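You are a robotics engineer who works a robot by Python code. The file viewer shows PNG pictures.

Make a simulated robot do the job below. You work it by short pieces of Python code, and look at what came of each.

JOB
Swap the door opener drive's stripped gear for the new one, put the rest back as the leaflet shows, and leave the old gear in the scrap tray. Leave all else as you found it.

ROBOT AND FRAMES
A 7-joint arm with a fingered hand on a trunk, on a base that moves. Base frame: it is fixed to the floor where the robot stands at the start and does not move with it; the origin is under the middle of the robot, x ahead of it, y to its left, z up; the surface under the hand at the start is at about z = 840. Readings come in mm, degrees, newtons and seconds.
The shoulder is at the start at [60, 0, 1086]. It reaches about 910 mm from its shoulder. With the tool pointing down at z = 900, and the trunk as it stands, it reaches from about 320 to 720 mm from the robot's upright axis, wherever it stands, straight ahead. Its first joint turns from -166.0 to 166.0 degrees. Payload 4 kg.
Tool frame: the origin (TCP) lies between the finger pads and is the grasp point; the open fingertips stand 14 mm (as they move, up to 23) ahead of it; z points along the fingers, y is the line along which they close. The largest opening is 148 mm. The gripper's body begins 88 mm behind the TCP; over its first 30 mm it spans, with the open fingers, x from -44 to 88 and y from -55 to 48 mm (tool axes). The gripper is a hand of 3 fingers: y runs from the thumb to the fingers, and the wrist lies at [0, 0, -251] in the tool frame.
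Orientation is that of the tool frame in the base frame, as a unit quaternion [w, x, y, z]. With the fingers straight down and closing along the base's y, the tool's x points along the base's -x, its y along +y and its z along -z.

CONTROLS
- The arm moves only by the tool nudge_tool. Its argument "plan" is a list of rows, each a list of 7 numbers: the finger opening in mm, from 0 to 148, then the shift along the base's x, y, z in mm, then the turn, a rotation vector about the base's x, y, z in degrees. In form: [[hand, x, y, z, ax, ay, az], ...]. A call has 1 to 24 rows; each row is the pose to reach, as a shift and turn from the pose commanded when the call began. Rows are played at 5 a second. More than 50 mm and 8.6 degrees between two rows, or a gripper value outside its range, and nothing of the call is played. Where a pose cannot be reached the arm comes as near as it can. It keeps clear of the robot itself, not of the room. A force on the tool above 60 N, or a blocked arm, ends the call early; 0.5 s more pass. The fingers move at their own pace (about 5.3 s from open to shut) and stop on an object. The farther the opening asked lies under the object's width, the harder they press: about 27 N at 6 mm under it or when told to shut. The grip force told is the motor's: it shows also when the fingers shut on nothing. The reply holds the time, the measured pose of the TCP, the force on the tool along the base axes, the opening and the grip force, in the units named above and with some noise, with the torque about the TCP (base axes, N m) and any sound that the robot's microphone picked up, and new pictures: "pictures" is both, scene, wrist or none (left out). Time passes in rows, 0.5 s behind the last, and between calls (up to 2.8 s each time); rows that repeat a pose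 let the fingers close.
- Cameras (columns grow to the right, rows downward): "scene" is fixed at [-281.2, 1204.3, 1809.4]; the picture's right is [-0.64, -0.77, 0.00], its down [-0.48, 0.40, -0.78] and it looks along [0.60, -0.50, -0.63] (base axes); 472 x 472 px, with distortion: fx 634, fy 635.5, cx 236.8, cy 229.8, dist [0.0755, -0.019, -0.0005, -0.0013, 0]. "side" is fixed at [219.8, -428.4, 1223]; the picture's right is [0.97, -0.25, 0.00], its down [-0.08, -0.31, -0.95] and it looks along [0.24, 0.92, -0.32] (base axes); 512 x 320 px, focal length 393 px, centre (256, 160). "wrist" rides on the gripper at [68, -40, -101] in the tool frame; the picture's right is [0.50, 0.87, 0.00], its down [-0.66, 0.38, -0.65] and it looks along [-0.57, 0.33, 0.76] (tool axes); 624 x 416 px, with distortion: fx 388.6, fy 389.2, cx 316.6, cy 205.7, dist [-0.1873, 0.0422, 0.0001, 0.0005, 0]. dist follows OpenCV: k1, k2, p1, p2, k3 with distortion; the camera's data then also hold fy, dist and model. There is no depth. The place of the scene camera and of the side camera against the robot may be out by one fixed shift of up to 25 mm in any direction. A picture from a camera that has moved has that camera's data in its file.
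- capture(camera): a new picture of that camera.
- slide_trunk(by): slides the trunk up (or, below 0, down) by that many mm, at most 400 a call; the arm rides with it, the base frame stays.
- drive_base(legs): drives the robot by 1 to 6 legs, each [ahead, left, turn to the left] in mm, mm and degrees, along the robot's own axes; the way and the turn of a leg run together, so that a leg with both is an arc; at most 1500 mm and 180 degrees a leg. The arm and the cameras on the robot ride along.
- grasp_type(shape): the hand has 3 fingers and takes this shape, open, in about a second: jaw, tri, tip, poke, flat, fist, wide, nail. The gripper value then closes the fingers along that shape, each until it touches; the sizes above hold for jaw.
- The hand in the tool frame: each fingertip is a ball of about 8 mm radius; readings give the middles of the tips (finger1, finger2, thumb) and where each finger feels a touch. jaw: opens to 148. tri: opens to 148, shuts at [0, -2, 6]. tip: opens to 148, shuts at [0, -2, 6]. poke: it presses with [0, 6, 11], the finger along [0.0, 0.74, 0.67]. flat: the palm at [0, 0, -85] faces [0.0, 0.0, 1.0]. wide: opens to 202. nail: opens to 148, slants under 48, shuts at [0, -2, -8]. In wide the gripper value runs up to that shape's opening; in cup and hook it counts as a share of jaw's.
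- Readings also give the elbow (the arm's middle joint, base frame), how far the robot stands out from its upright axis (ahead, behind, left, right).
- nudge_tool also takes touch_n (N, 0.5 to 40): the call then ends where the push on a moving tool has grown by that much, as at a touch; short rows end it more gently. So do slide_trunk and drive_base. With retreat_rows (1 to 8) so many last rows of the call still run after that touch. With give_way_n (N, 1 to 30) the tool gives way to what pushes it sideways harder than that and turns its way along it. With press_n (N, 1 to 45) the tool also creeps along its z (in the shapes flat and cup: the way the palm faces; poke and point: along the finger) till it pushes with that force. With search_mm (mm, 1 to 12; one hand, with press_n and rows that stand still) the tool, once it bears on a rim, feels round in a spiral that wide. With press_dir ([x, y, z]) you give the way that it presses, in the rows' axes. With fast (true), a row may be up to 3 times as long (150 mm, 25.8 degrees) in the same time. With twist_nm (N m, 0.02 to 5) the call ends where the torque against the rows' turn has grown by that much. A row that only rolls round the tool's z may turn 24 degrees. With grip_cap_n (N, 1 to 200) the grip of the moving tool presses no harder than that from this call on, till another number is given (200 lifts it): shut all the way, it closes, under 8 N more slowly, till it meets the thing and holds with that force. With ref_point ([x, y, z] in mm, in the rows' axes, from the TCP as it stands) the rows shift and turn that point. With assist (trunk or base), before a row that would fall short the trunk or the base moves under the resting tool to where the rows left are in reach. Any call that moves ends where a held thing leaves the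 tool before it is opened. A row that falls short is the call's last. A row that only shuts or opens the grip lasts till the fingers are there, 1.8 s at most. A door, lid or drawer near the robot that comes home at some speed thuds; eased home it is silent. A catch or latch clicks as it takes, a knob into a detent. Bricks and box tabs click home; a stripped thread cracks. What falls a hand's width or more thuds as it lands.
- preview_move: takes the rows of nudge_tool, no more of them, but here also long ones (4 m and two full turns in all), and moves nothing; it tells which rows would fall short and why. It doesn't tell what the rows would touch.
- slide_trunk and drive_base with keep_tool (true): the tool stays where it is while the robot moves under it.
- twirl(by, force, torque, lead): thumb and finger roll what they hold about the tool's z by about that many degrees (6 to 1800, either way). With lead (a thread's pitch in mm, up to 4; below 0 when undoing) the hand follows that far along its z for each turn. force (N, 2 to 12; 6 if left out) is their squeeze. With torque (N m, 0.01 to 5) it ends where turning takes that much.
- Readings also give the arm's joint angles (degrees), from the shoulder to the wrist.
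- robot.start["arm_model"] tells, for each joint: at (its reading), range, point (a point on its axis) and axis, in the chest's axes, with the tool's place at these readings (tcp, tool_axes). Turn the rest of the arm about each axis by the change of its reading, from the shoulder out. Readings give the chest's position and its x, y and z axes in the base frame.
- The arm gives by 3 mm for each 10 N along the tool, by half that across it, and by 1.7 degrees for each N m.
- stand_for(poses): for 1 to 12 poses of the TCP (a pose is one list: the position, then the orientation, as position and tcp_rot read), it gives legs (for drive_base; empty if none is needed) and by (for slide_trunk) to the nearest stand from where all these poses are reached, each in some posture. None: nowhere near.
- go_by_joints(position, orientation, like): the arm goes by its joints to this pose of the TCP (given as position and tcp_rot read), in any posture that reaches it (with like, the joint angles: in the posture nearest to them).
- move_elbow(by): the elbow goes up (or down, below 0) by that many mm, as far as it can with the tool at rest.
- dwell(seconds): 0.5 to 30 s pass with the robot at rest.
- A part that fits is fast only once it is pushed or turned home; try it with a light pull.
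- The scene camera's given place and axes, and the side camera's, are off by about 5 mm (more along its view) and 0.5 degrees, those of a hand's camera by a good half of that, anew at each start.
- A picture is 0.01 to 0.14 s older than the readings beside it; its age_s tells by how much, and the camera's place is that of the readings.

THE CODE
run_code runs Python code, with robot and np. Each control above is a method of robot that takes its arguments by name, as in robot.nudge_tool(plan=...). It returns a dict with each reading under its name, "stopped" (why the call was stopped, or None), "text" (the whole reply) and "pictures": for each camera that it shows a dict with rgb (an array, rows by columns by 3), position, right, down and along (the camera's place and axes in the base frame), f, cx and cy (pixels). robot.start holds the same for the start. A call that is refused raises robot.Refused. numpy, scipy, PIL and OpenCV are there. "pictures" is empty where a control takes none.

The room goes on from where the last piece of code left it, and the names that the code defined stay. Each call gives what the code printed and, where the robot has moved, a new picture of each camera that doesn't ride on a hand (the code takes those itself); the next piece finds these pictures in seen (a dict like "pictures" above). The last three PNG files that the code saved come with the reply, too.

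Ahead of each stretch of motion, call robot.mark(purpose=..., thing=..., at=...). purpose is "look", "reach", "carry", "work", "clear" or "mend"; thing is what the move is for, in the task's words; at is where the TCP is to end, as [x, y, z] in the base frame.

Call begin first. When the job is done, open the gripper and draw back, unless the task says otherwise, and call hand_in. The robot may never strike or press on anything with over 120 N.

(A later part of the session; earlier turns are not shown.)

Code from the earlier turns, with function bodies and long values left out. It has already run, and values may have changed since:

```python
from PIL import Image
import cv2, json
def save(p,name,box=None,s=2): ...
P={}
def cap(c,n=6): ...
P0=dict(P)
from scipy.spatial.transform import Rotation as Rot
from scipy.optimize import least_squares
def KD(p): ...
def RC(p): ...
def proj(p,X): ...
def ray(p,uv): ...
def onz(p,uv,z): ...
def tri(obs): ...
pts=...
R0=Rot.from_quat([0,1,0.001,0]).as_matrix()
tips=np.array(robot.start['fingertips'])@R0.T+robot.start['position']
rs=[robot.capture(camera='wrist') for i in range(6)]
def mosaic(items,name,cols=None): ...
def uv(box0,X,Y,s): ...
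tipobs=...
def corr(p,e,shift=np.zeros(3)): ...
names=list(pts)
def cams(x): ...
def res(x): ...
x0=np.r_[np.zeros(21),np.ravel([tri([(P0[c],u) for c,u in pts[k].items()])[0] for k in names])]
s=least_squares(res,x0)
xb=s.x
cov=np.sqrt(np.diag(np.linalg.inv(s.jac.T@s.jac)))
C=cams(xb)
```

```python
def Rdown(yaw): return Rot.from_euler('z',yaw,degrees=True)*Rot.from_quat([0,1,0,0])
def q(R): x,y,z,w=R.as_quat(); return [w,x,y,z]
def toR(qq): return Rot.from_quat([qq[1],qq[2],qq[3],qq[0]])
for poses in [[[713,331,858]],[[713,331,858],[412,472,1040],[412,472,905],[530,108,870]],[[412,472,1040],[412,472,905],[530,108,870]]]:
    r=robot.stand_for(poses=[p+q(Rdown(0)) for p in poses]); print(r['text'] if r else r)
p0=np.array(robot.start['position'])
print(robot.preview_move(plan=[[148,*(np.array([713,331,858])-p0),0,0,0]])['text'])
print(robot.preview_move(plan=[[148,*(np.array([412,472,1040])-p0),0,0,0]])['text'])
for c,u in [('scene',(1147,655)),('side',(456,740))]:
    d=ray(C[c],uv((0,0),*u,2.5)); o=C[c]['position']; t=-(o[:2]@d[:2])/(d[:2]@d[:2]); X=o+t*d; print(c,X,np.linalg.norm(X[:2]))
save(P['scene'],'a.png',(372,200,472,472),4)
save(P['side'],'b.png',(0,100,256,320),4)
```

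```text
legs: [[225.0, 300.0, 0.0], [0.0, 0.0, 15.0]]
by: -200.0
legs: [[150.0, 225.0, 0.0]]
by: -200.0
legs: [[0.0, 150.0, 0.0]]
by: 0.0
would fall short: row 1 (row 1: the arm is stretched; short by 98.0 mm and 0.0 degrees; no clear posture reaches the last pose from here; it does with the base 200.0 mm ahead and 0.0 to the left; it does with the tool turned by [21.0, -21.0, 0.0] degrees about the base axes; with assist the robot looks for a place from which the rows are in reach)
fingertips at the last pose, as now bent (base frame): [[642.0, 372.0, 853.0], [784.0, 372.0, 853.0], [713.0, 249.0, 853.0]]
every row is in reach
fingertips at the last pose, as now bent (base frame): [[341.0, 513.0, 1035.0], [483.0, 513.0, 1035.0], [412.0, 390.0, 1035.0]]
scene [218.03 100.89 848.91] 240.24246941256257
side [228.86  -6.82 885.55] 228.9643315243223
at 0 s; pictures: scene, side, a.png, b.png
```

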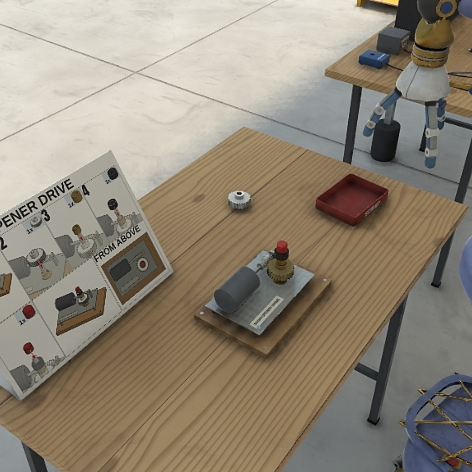

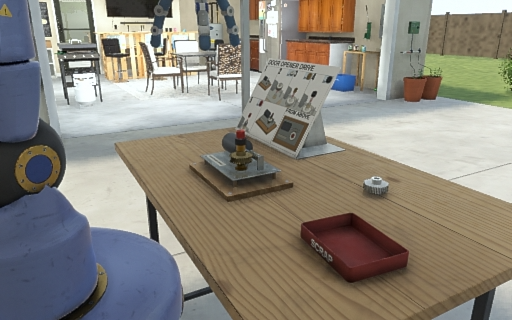

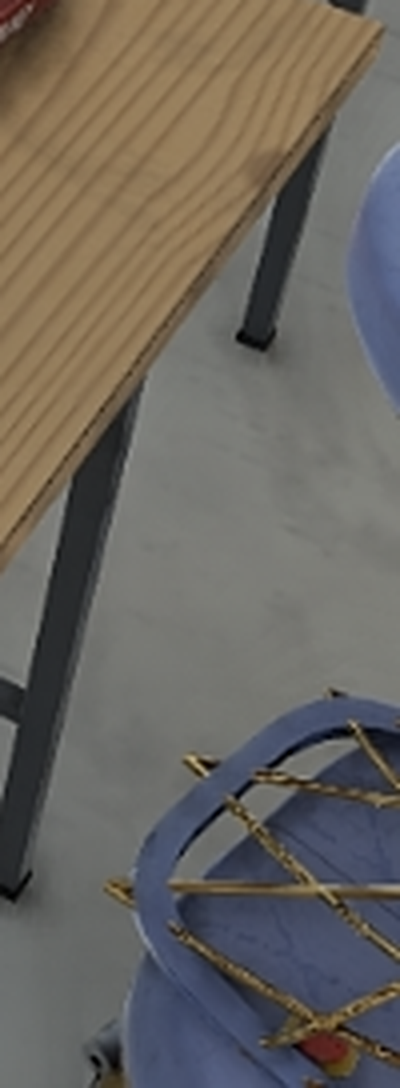

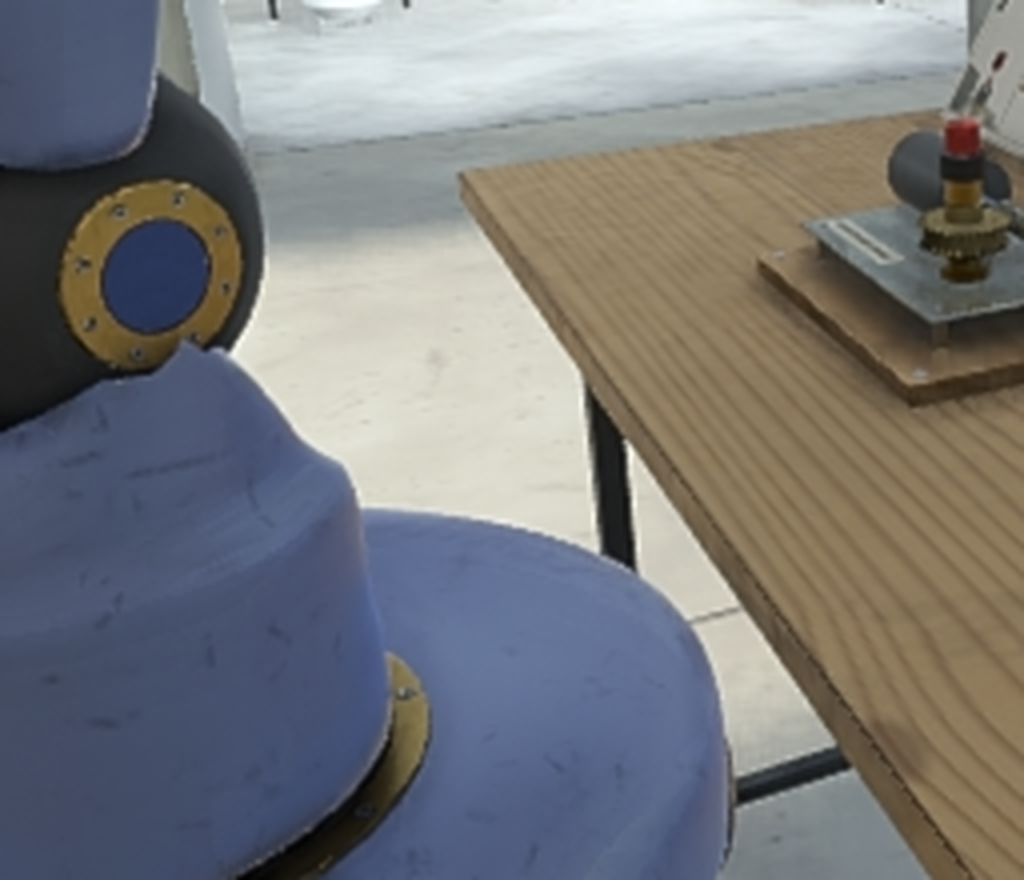

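```python
sh=np.array([60,0.])
for d in [600,620,635,645,655,665]:
    for z in [858]:
        X=np.r_[sh+d*np.array([.97,.245]),z]
        print(d,z,robot.preview_move(plan=[[148,*((X-p0)*k/12),0,0,0] for k in range(1,13)])['text'].split('\n')[0])
# silhouettes of the trunk's top
for z in [924,900]:
    print(z,[onz(C['side'],uv((0,100),*u,4),z).round() for u in [(370,508),(500,522),(600,555),(680,615),(720,700)]])
print([onz(C['side'],uv((0,100),*u,4),924).round() for u in [(395,655),(430,720),(400,800),(300,870)]])
for c,u in [('side',(385,650)),('side',(355,500)),('side',(265,250))]:
    d=ray(C[c],uv((0,100),*u,4)); o=C[c]['position']-[60,0,0]; t=-(o[:2]@d[:2])/(d[:2]@d[:2]); X=o+t*d; print(c,X,np.linalg.norm(X[:2]))
for u in [(398,145),(365,195),(348,270),(365,350),(398,415)]:
    d=ray(C['scene'],uv((372,200),*u,4)); o=C['scene']['position']-[60,0,0]; t=-(o[:2]@d[:2])/(d[:2]@d[:2]); X=o+t*d; print('scene',X,np.linalg.norm(X[:2]), onz(C['scene'],uv((372,200),*u,4),900))
print('legs',[onz(C['scene'],uv((372,200),*u,4),0) for u in [(255,340),(10,888),(100,1080)]])
```

```text
600 858 every row is in reach
620 858 every row is in reach
635 858 every row is in reach
645 858 every row is in reach
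655 858 every row is in reach
665 858 every row is in reach
924 [array([105., 145., 924.]), array([155., 121., 924.]), array([192.,  86., 924.]), array([218.,  37., 924.]), array([228., -16., 924.])]
900 [array([ 96., 194., 900.]), array([150., 167., 900.]), array([190., 129., 900.]), array([218.,  77., 900.]), array([229.,  19., 900.])]
[array([126.,  36., 924.]), array([141.,  -4., 924.]), array([136., -41., 924.]), array([114., -64., 924.])]
side [ 68.01  13.01 940.39] 69.2431472474465
side [ 66.16  12.93 992.84] 67.4097025089156
side [  53.22   11.93 1073.63] 54.5384510631853
scene [160.23  72.57 907.5 ] 175.9031177601503 [224.44  63.3  900.  ]
scene [167.77  77.47 868.89] 184.79197900042436 [210.81 114.2  900.  ]
scene [165.41  75.92 812.72] 181.9952384690165 [180.73 173.26 900.  ]
scene [147.02  64.36 755.44] 160.4876749542054 [139.6  218.36 900.  ]
scene [122.5   50.31 711.48] 132.43086544809213 [102.35 245.49 900.  ]
legs [array([ 638.74, -667.27,    0.  ]), array([374.45,  27.04,   0.  ]), array([220.66, 105.28,   0.  ])]
at 0 s; pictures: scene, side
```

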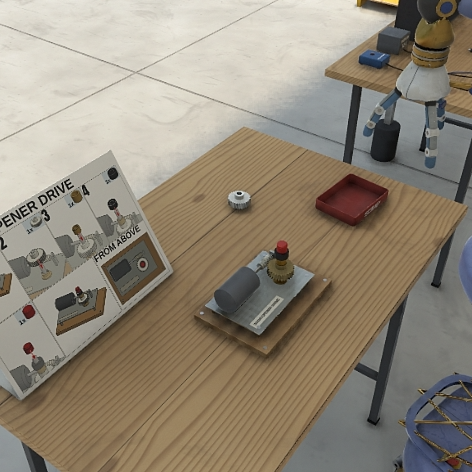

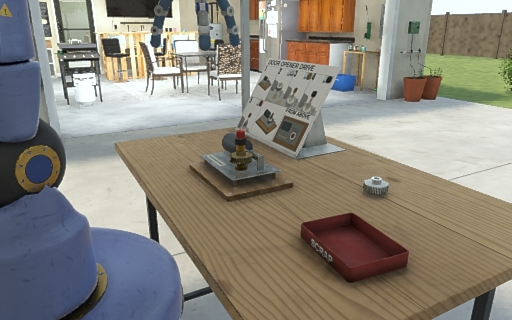

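```python
for lean in [0,5]:
  for d in [668,672,676,682,690,700]:
    X=np.r_[sh+d*np.array([.97,.245]),858]; rv=lean*np.array([.245,-.97,0])
    print(lean,d,robot.preview_move(plan=[[148,*((X-p0)*k/12),*(rv*k/12)] for k in range(1,13)])['text'].split('\n')[0][:150])
for u in [(398,145),(365,195),(348,270),(365,350),(398,415)]:
    print([ (z,round(np.linalg.norm(onz(C['scene'],uv((372,200),*u,4),z)[:2]))) for z in [900,870,840,810,780,750]])
```

```text
0 668 every row is in reach
0 672 would fall short: row 12 (row 12: the arm is stretched; short by 11.0 mm and 0.0 degrees; no clear posture reaches the last pose from here; it does wi
0 676 would fall short: row 12 (row 12: the arm is stretched; short by 17.0 mm and 0.0 degrees; no clear posture reaches the last pose from here; it does wi
0 682 would fall short: row 12 (row 12: the arm is stretched; short by 25.0 mm and 0.0 degrees; no clear posture reaches the last pose from here; it does wi
0 690 would fall short: row 12 (row 12: the arm is stretched; short by 37.0 mm and 0.0 degrees; no clear posture reaches the last pose from here; it does wi
0 700 would fall short: row 11, 12 (row 11: the arm is stretched; short by 4.0 mm and 0.0 degrees; no clear posture reaches the last pose from here; it does
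5 668 every row is in reach
5 672 every row is in reach
5 676 every row is in reach
5 682 every row is in reach
5 690 would fall short: row 12 (row 12: the arm is stretched; short by 5.0 mm and 0.0 degrees; no clear posture reaches the last pose from here; it does wit
5 700 would fall short: row 12 (row 12: the arm is stretched; short by 20.0 mm and 0.0 degrees; no clear posture reaches the last pose from here; it does wi
[(900, 233), (870, 243), (840, 258), (810, 279), (780, 304), (750, 332)]
[(900, 240), (870, 240), (840, 247), (810, 260), (780, 278), (750, 299)]
[(900, 250), (870, 241), (840, 237), (810, 238), (780, 245), (750, 258)]
[(900, 259), (870, 242), (840, 228), (810, 219), (780, 215), (750, 218)]
[(900, 266), (870, 243), (840, 224), (810, 207), (780, 196), (750, 189)]
at 0 s; pictures: scene, side
```

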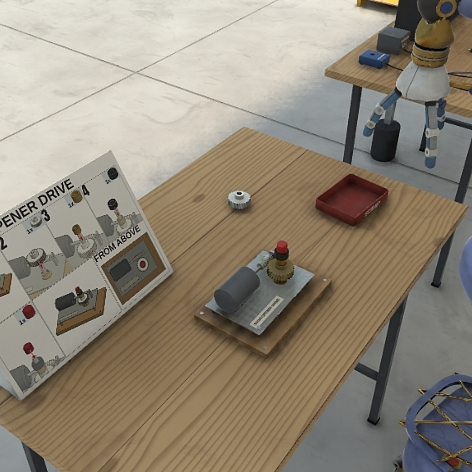

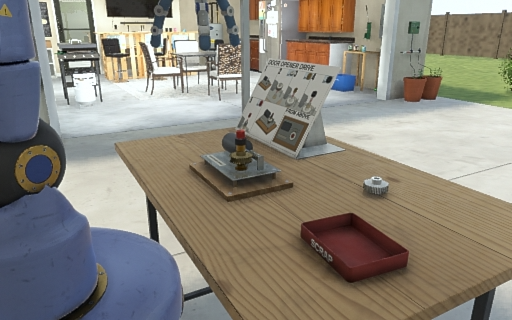

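```python
LOG=[]
def show(r,keys=('t','position','tcp_rot','wrist_force','moment','opening','finger_force')):
    LOG.append(r); print(r['text'])
robot.mark(purpose='reach',thing='door opener drive',at=[237,481,1257])
r=robot.slide_trunk(by=60); LOG.append(r); print(r['position'],r['stopped'])
W=[P0['wrist'],cap('wrist')]
r=robot.drive_base(legs=[[31,151,14.2]]); show(r)
W.append(cap('wrist')); save(W[-1],'w.png',s=2.5)
P={c:cap(c) for c in ['scene','side']}
save(P['side'],'b.png',s=2.5);save(P['scene'],'a.png',s=2.5)
```

```text
[297.1, 263.1, 1257.5] None
t: 2.9
position: [235.8, 480.7, 1258.4]
tcp_rot: [-0.001, -0.121, 0.993, 0.0]
wrist_force: [0.0, 0.3, -0.5]
moment: [0.01, 0.01, 0.0]
opening: 147.8
finger_force: 0.1
shape: jaw
fingertips: [[71.4, 41.5, 5.7], [-71.0, 41.2, 5.9], [0.3, -81.9, 6.0]]
joint angles: [-48.7, -1.3, -0.6, 93.4, -0.1, 87.9, -42.0]
elbow: [84.7, 193.7, 1483.8]
trunk travel left (down, up): [-582.0, 8.0]
robot x, y, heading: [11.7, 155.8, 13.9]
stands out: [378.0, 316.0, 339.0, 316.0]
chest position: [12.5, 154.5, 1146.5]
chest axes: [[0.9707, 0.2403, 0.0004], [-0.2403, 0.9707, 0.0005], [-0.0002, -0.0005, 1.0]]
at 3 s; pictures: scene, side, w.png, b.png, a.png
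```

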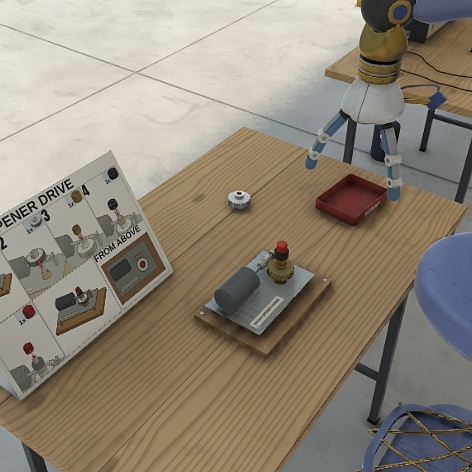

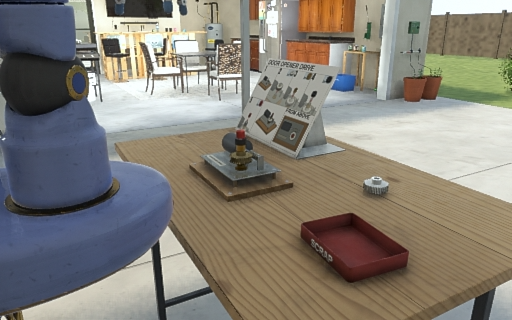

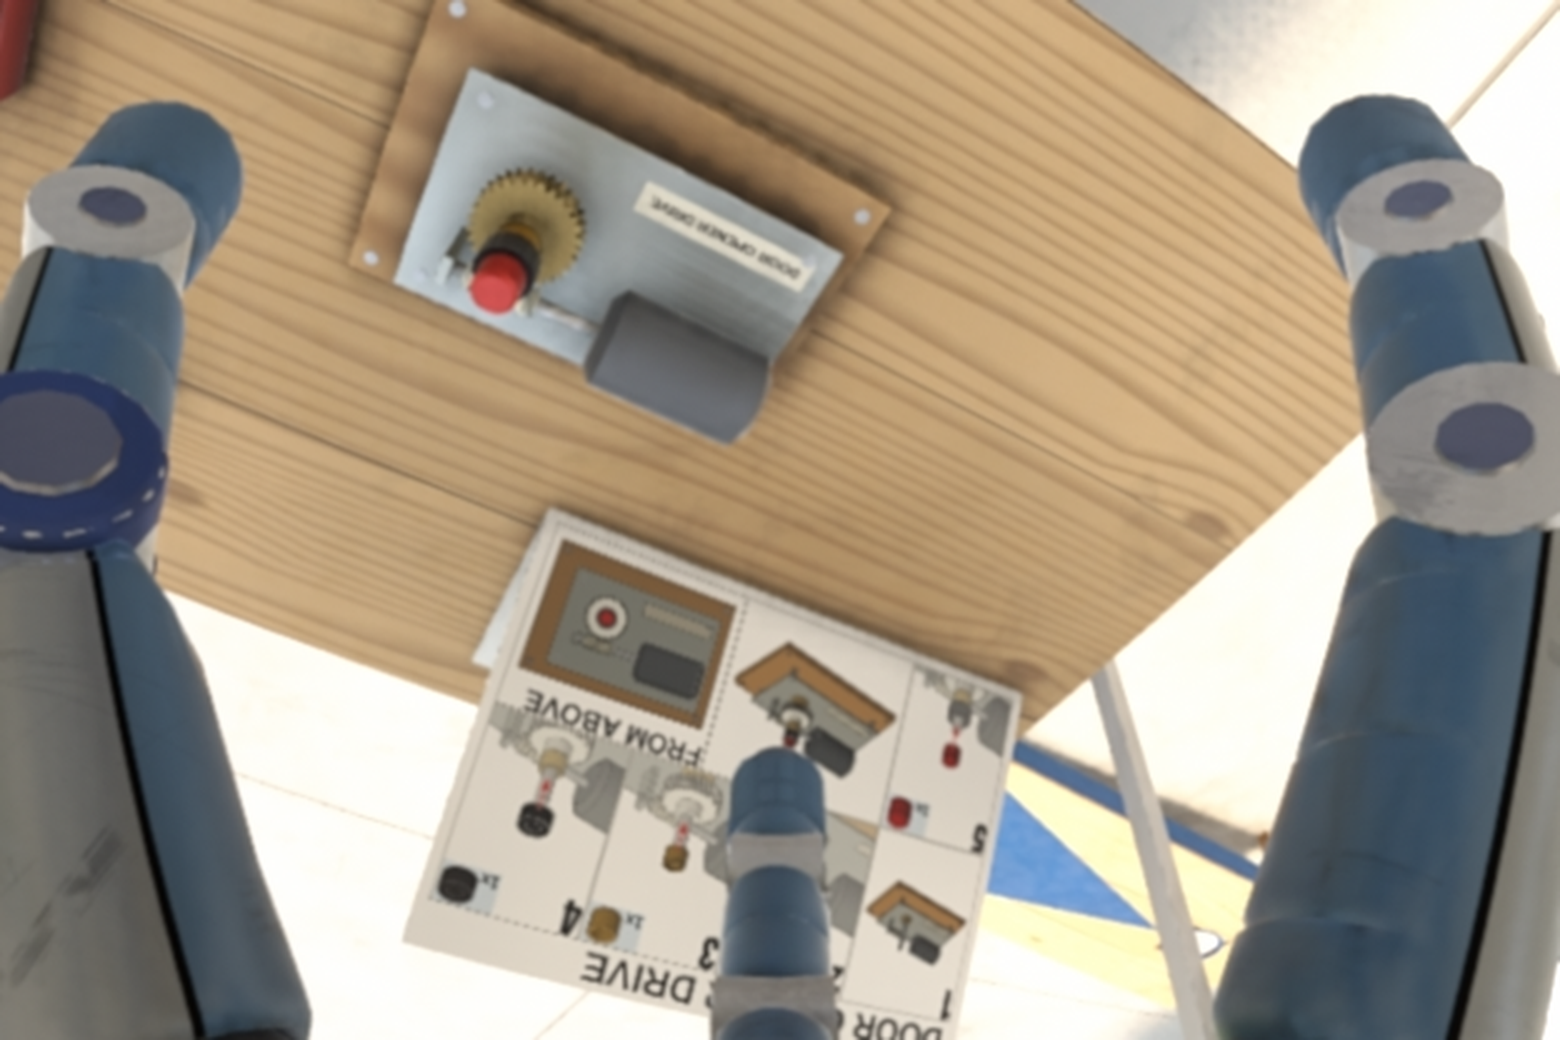

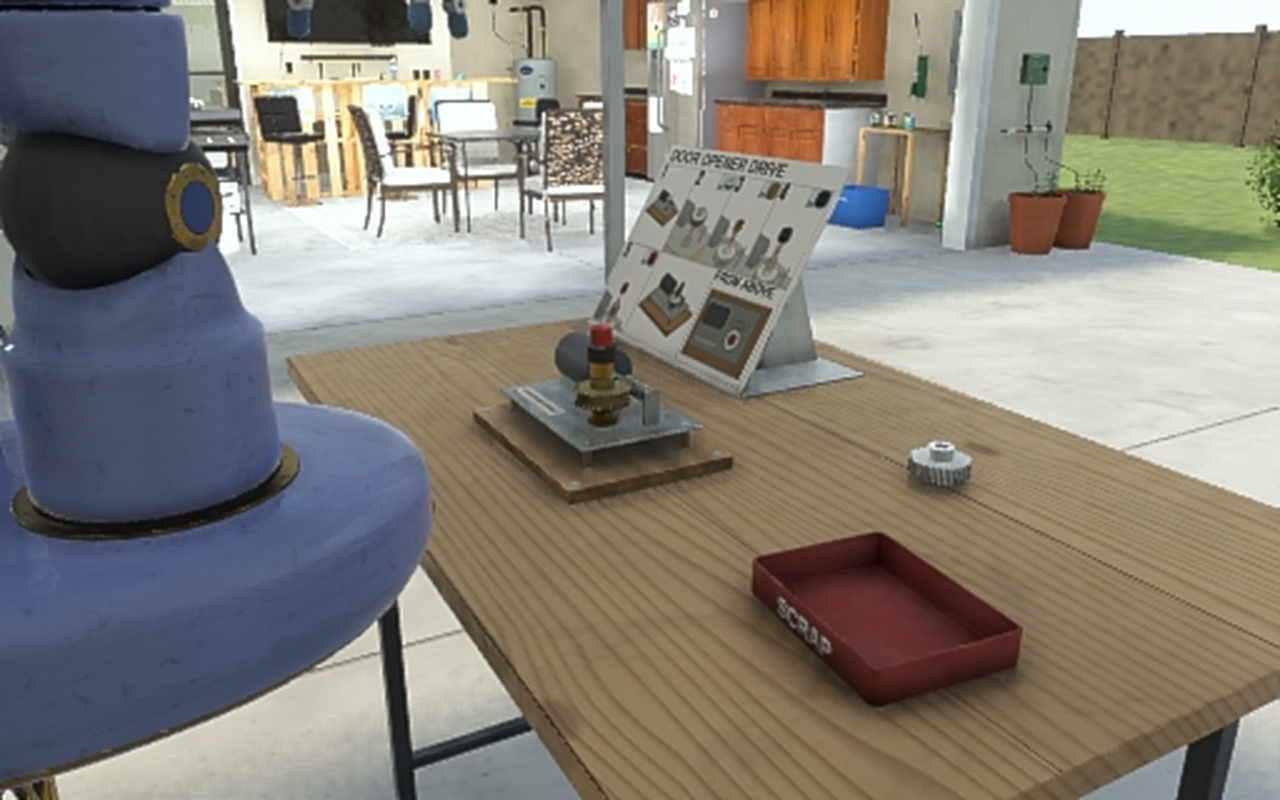

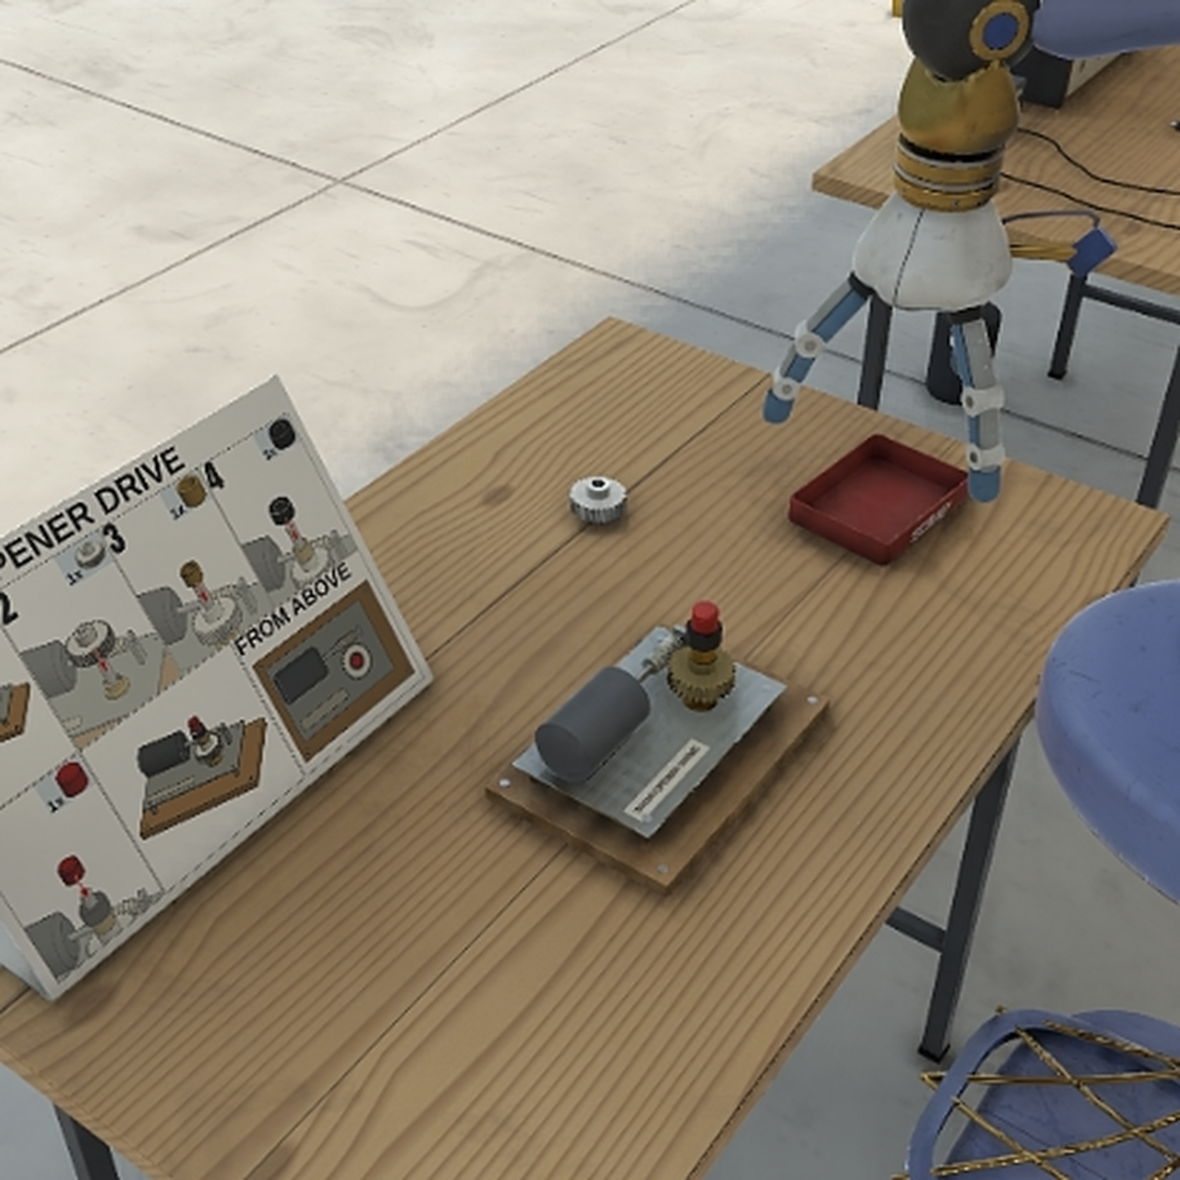

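```python
YAW=14
def cur(): 
    r=LOG[-1]; return np.array(r['position'],float),toR(r['tcp_rot'])
def path(wps,R=None,hand=None,step=30,nmin=1,hold=0,smooth=True,base=None):
    """rows through waypoints (absolute), eased; hand: number or (from,to)"""
    p,Rc=cur() if base is None else base
    Q=np.vstack([p,np.atleast_2d(np.array(wps,float))])
    if smooth and len(Q)>2:
        for it in range(3):
            N=[Q[0]]
            for i in range(1,len(Q)-1):
                a=Q[i-1]-Q[i];b=Q[i+1]-Q[i]; la=np.linalg.norm(a);lb=np.linalg.norm(b)
                N+=[Q[i]+a/la*min(.25*la,15),Q[i]+b/lb*min(.25*lb,15)]
            Q=np.array(N+[Q[-1]])
    s=np.r_[0,np.cumsum(np.linalg.norm(np.diff(Q,axis=0),axis=1))]
    rv=np.zeros(3) if R is None else (R*Rc.inv()).as_rotvec(degrees=True)
    n=int(max(nmin,np.ceil(s[-1]*1.35/step),np.ceil(np.linalg.norm(rv)*1.35/8)))
    t=np.arange(1,n+1)/n; e=.7*(3*t**2-2*t**3)+.3*t
    rows=[]
    for k in e:
        X=np.array([np.interp(k*s[-1],s,Q[:,j]) for j in range(3)])
        rows.append([float(hand),*map(float,X-p),*map(float,rv*k)])
    return rows+[rows[-1]]*hold
def run(rows,quiet=False,**kw):
    r=robot.nudge_tool(plan=rows,**kw); LOG.append(r)
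    if not quiet: print('\n'.join(l for l in r['text'].split('\n') if not l.startswith(('elbow','robot x','stands','chest','shape'))))
    return r
robot.mark(purpose='reach',thing='red cap',at=[412,472,1020])
r=run(path([[395,473,1110],[412,472,1020]],R=Rdown(YAW),hand=44,nmin=18))
W.append(cap('wrist')); save(W[-1],'w.png',s=2.5)
P={c:cap(c) for c in ['scene','side']}
mosaic([(P['side'],(200,70,290,190),8),(P['scene'],(240,170,330,290),8)],'a.png')
```

```text
t: 7.0
position: [413.5, 470.9, 1018.5]
tcp_rot: [-0.001, -0.121, 0.993, 0.0]
wrist_force: [-0.6, -0.4, 0.3]
moment: [0.04, -0.03, 0.01]
opening: 43.1
finger_force: 0.0
fingertips: [[26.3, 15.3, 5.3], [-26.1, 15.1, 5.5], [0.5, -30.3, 6.1]]
joint angles: [-32.8, 25.4, -6.9, 101.6, 3.7, 53.2, -65.6]
joints allow a turn about the tool's z of: [280.0, -160.0]
trunk travel left (down, up): [-582.0, 8.0]
at 7 s; pictures: scene, side, w.png, a.png
```

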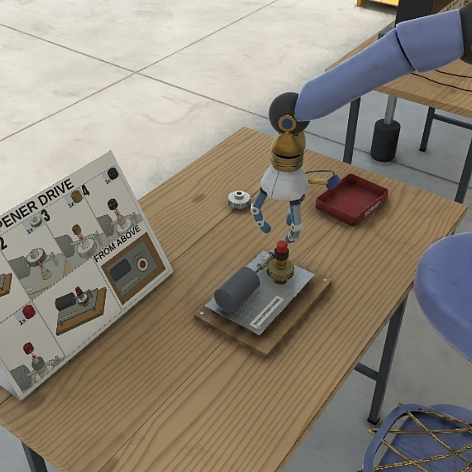

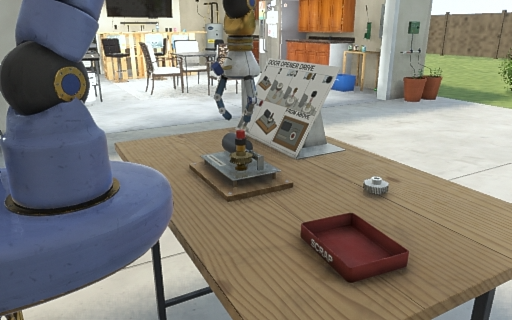

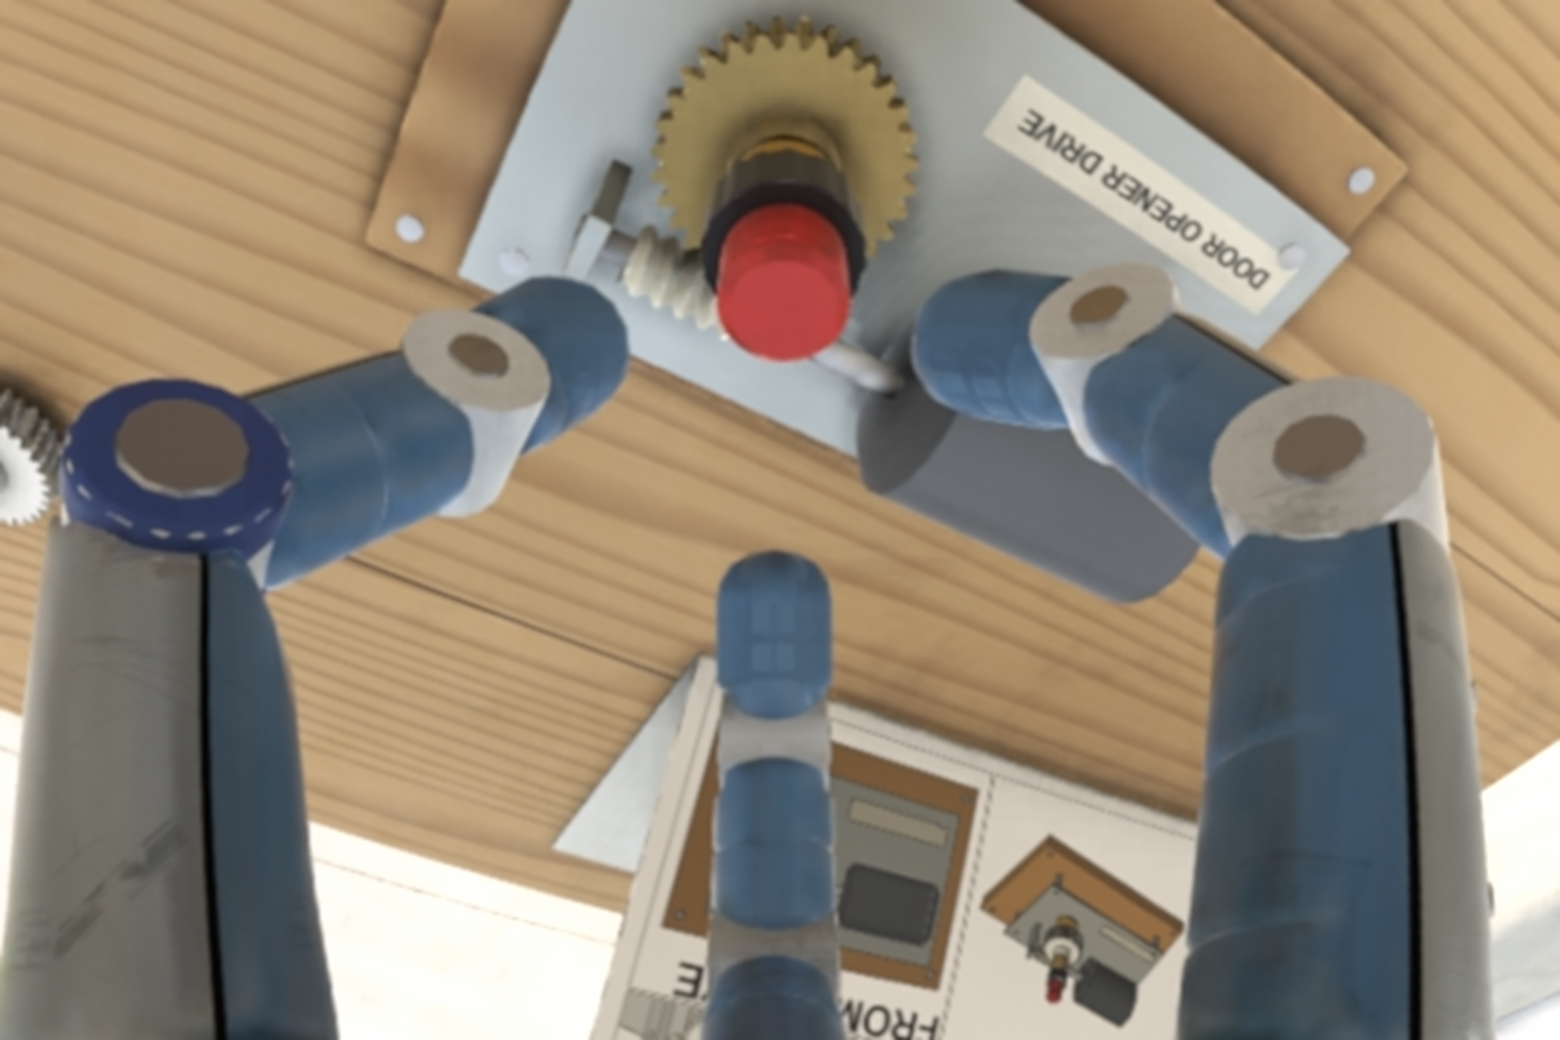

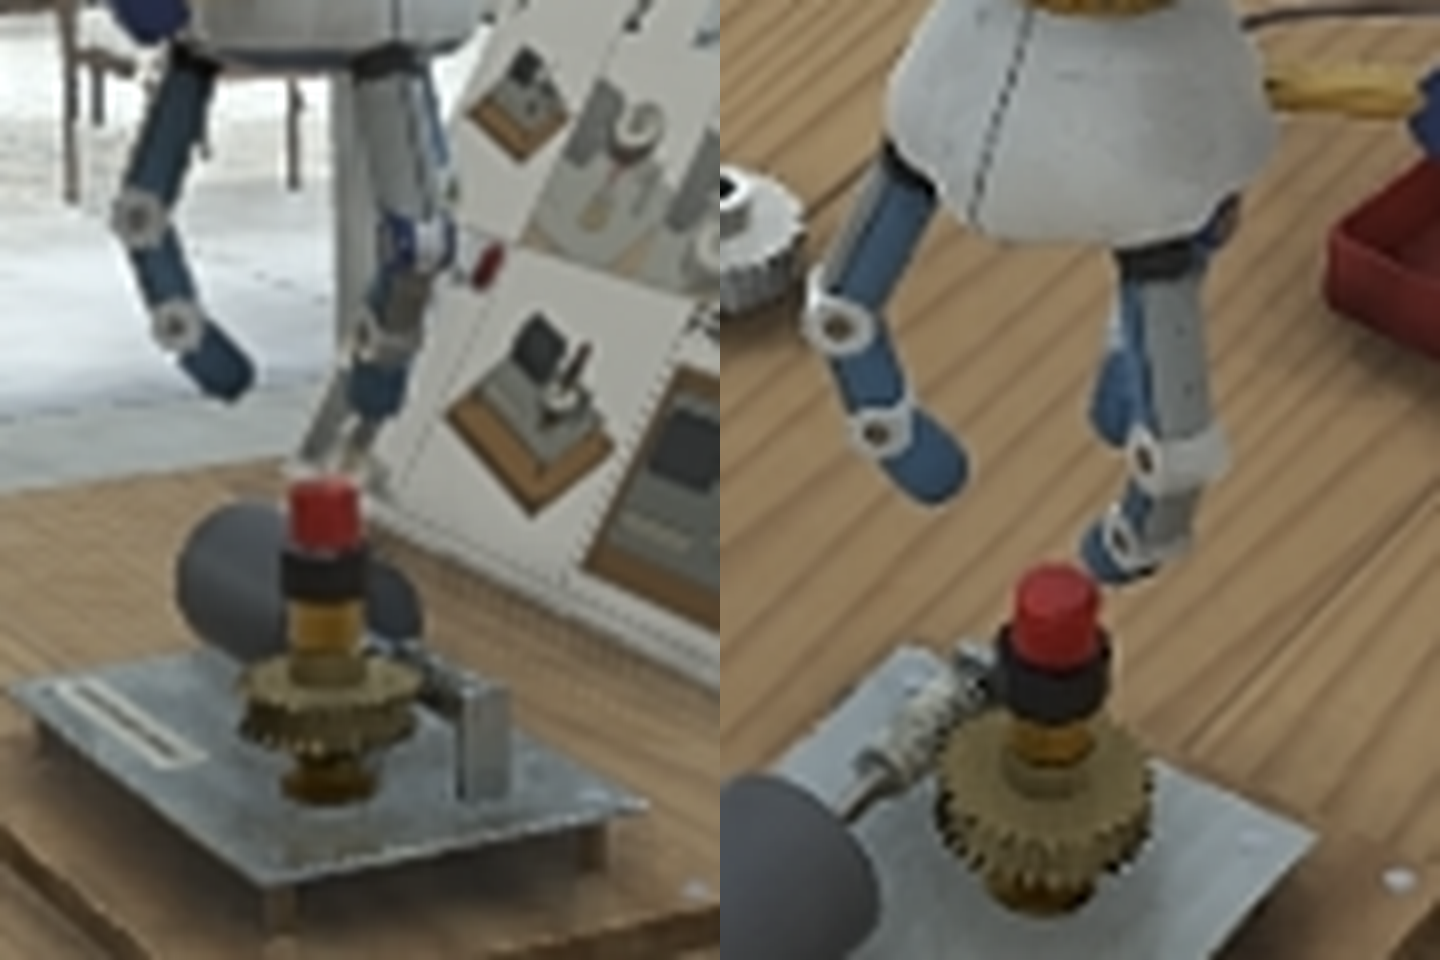

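```python
def blob(p,u0,rad=6):
    im=p['rgb']; f=im[...,2]-im[...,0]
    u=np.array(u0,float)
    for it in range(4):
        yy,xx=np.mgrid[:f.shape[0],:f.shape[1]]; d=np.hypot(xx-u[0],yy-u[1])
        bg=np.median(f[(d>rad)&(d<rad+2)]); m=d<rad; w=np.clip(f-bg-.3*(f[m].max()-bg),0,None)*m
        u=np.array([(w*xx).sum(),(w*yy).sum()])/w.sum()
    return u
U=lambda X,Y: uv((0,0),X,Y,2.5)
OBS={k:{('w0' if c=='wrist' else c):np.array(u) for c,u in v.items()} for k,v in pts.items()}
X0=dict(zip(names,xb[21:].reshape(-1,3)))
for k in ['s1','s2','s3']:
    for c in ['scene','side']:
        if c in OBS[k]: OBS[k][c]=blob(P0[c],OBS[k][c],3)
    for i in range(4):
        u=proj(corr(W[i],xb[:6]),X0[k])[0]
        if 5<u[0]<620 and 5<u[1]<410:
            OBS[k]['w%d'%i]=blob(W[i],u,8 if i==3 else 6); print(k,i,u,OBS[k]['w%d'%i])
for i in [1,2,3]: print(i,proj(corr(W[i],xb[:6]),[X0['cap'],X0['new']]))
mosaic([(W[1],(385,130,445,200),10),(W[2],(175,60,240,130),10),(W[1],(205,210,255,260),12),(W[0],(200,220,250,270),12)],'a.png',2)
save(W[3],'b.png',(240,0,390,160),8)
```

```text
s1 0 [368.04  89.81] [367.97  89.96]
s1 1 [363.4   72.37] [362.82  71.39]
s2 0 [525.74 138.91] [525.54 138.93]
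s2 1 [509.53 118.8 ] [508.87 117.94]
s2 2 [344.85  86.76] [344.37  86.28]
s2 3 [543.61  72.9 ] [543.79  71.87]
s3 0 [329.95 186.96] [330.35 186.99]
s3 1 [329.2  164.03] [328.91 163.1 ]
s3 2 [148.42 103.2 ] [148.01 102.62]
s3 3 [162.42  92.6 ] [163.48  91.08]
1 [[413.98 177.92]
 [229.6  230.32]]
2 [[198.19 117.03]
 [ 47.   160.29]]
3 [[313.85 123.44]
 [-15.33 196.04]]
at 7 s; pictures: a.png, b.png
```

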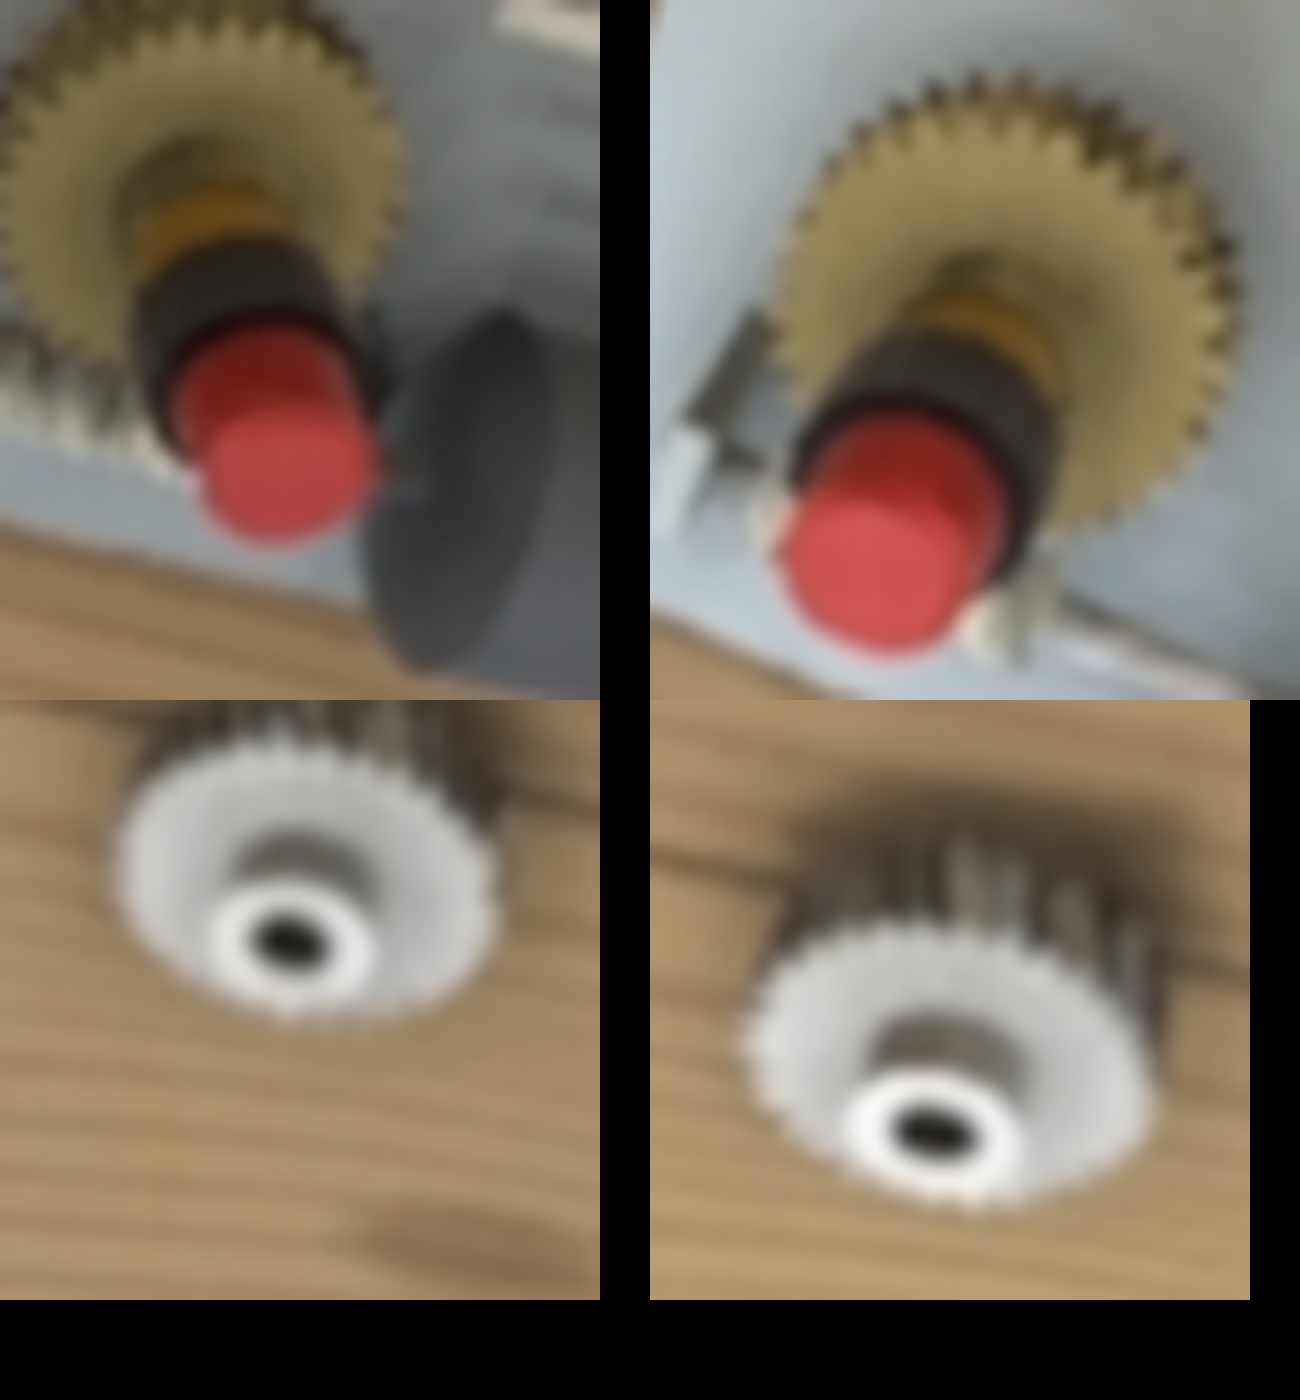

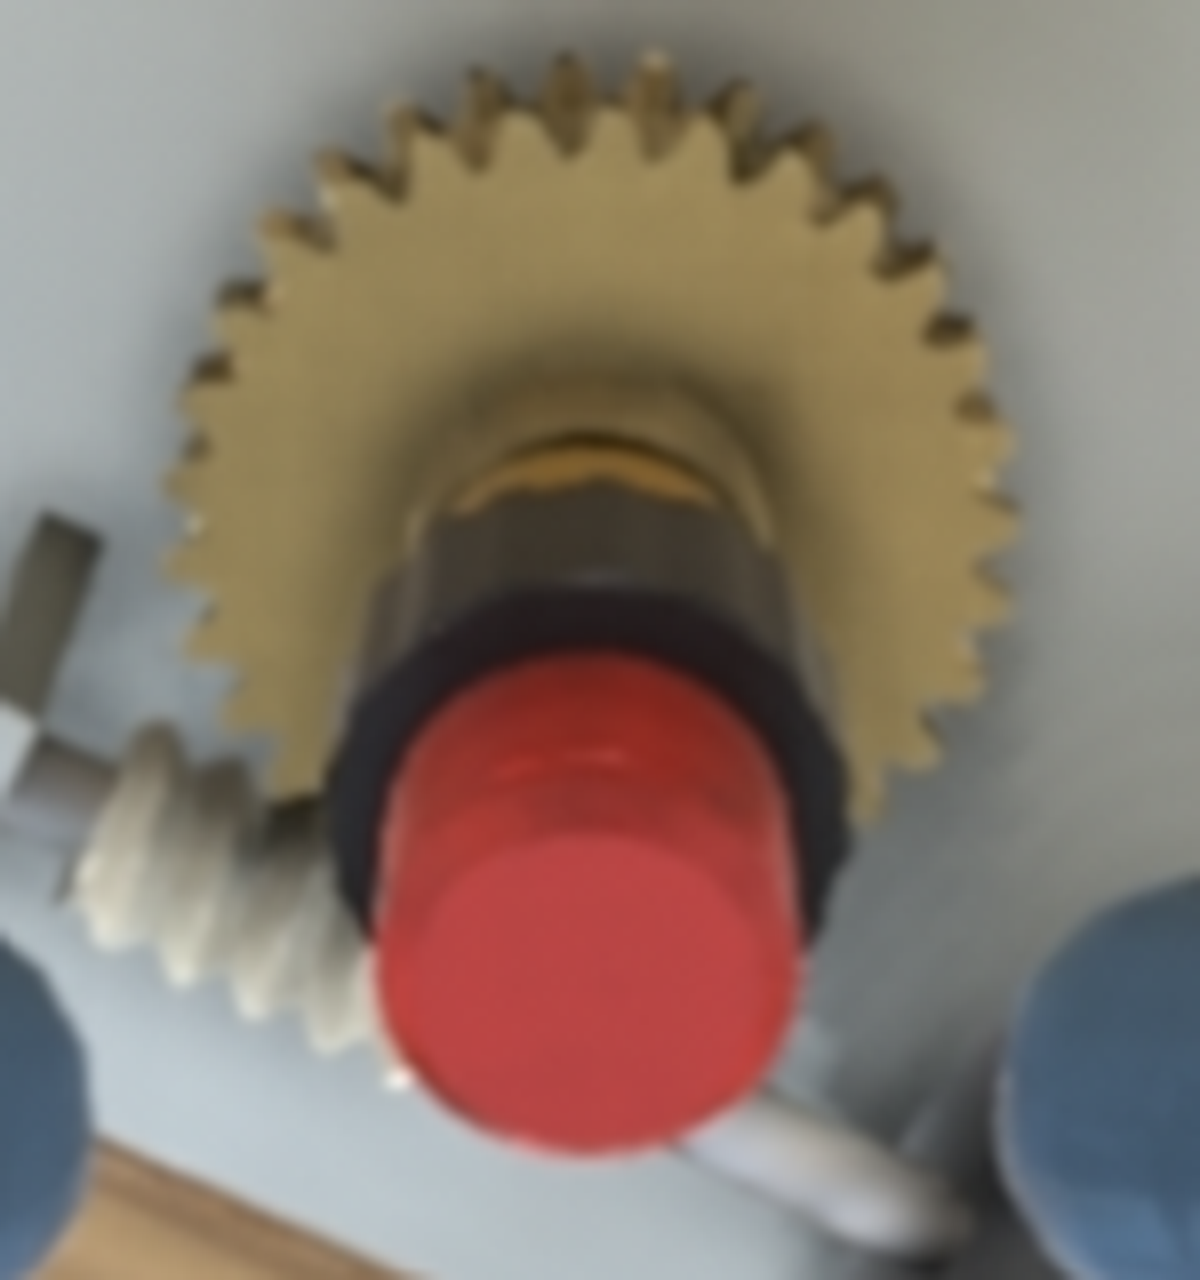

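```python
OBS['cap'].update(w1=uv((385,130),285,474,10),w2=uv((175,60),877-650,577,10),w3=uv((240,0),587,990,8))
OBS['new'].update(w1=uv((205,210),291,243,12))
OBS['s1']['w2']=U(457,8)
TIPS=[]  # (cam, frame index, tool coords, uv, sigma)
def toolpose(p):
    # tool pose from the nominal wrist camera pose
    Rt=RC(p).T@CAMR; return p['position']-Rt@CAMP,Rt
_Rs=[];_ps=[]
for p,rr in zip(W,[robot.start]+LOG[:3]):
    Rt=toR(rr['tcp_rot']).as_matrix(); _Rs.append(RC(p)@Rt); _ps.append(Rt.T@(p['position']-rr['position']))
print(np.array(_ps)); CAMP=np.mean(_ps,0); CAMR=Rot.from_matrix(_Rs).mean().as_matrix()
ft0=np.array(robot.start['fingertips']); ft3=np.array(LOG[2]['fingertips'])
for c in tipobs:
    for j in range(3): TIPS.append(('w0' if c=='wrist' else c,0,ft0[j],tipobs[c][j],2.5 if c=='wrist' else .6))
for j,u in enumerate([U(988,345),U(775,607),U(556,347)]): TIPS.append(('w3',3,ft3[j],u,2.5))
TIPS+=[('scene',3,ft3[1],uv((240,170),935-720,470,8),.7),('scene',3,ft3[0],uv((240,170),1113-720,552,8),.7),('side',3,ft3[0],uv((200,70),226,376,8),.7),('side',3,ft3[2],uv((200,70),378,392,8),.7),
('scene',2,ft0[0],U(984,487),.8),('scene',2,ft0[1],U(776,410),.8)]
def BA():
    global XB,PT,C,EW
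    names=list(OBS); nW=len(W)
    def cams(x):
        d={'scene':corr(P0['scene'],x[6:12],x[18:21]),'side':corr(P0['side'],x[12:18],x[18:21])}
        for i in range(nW): d['w%d'%i]=corr(W[i],x[:6]+x[21+6*i:27+6*i])
        return d
    o=21+6*nW; TP=[toolpose(p) for p in W]
    def res(x):
        Cc=cams(x); r=list(x[:o]/np.array([3,3,3,.3,.3,.3]+[4,4,7,.4,.4,.4]*2+[14]*3+[.3,.3,.3,.06,.06,.06]*nW))
        X=x[o:].reshape(-1,3)
        for k,Xk in zip(names,X):
            for c,u in OBS[k].items(): r+=list((proj(Cc[c],Xk)[0]-u)/(.3 if k[0]=='s' else 1 if k in('knot','p1') else .5))
        for c,i,t,u,sg in TIPS: r+=list((proj(Cc[c],TP[i][0]+TP[i][1]@t)[0]-u)/sg)
        r+=[(X[2,2]-X[3,2])/.2,(X[2,2]-X[4,2])/.2]
        return np.array(r)
    x0=np.r_[xb[:21],np.zeros(6*nW)]; Cc=cams(x0)
    x0=np.r_[x0,np.ravel([tri([(Cc[c],u) for c,u in OBS[k].items()])[0] for k in names])]
    s=least_squares(res,x0,loss='soft_l1'); XB=s.x; cov=np.sqrt(np.diag(np.linalg.inv(s.jac.T@s.jac)))
    print(s.cost,XB[:6],cov[:6]); PT=dict(zip(names,XB[o:].reshape(-1,3))); C=cams(XB); EW=XB[:6]
    for k,c in zip(names,cov[o:].reshape(-1,3)): print(k,PT[k],c)
BA()
from PIL import ImageDraw
def circ(c,r,n=60,R=np.eye(3)):
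    a=np.linspace(0,2*np.pi,n); return np.array(c)+np.c_[r*np.cos(a),r*np.sin(a),0*a]@R.T
def over(p,cam,box,s,curves):
    im=Image.fromarray(np.clip(p['rgb'],0,255).astype(np.uint8)).crop(box); im=im.resize((int(im.width*s),int(im.height*s)),Image.LANCZOS); d=ImageDraw.Draw(im)
    for cu in curves:
        for x,y in (proj(cam,cu)+.5-box[:2])*s: d.ellipse([x-1,y-1,x+1,y+1],fill=(0,255,0))
    return im
def row(ims,name):
    out=Image.new('RGB',(sum(i.width for i in ims),max(i.height for i in ims)));x=0
    for i in ims: out.paste(i,(x,0));x+=i.width
    out.save(name)
S=PT['cap'][:2]; zt=PT['cap'][2]
model=[(zt,10.5),(zt-20,11.5),(zt-20,15),(zt-36,15),(zt-56,12),(zt-66,12),(zt-66,30),(zt-82,30)]
cv=[circ([*S,z],r) for z,r in model]
row([over(P0['side'],C['side'],(220,120,262,180),14,cv),over(W[0],C['w0'],(385,145,445,222),11,cv)],'a.png')
row([over(W[3],C['w3'],(250,0,380,155),6,cv),over(P0['scene'],C['scene'],(260,235,302,290),16,cv)],'b.png')
```

```text
[[  68.4   -40.3  -101.38]
 [  69.6   -41.   -101.58]
 [  68.57  -41.47 -101.57]
 [  67.89  -40.82 -100.98]]
18.14382515595193 [ 3.9  -0.08  3.12 -0.02 -0.19 -0.13] [0.58 0.56 0.76 0.1  0.1  0.12]
cap [412.26 471.98 976.4 ] [0.66 0.62 1.04]
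new [711.55 331.09 875.09] [1.76 1.08 1.71]
s1 [365.57 379.36 854.79] [0.74 0.67 0.98]
s2 [307.59 607.92 854.82] [0.74 0.89 0.99]
s3 [516.38 417.8  854.74] [0.92 0.73 1.  ]
p1 [376.8  403.46 876.55] [1.44 1.49 2.22]
knot [797.35 392.64 841.44] [3.44 2.25 2.85]
at 7 s; pictures: a.png, b.png
```

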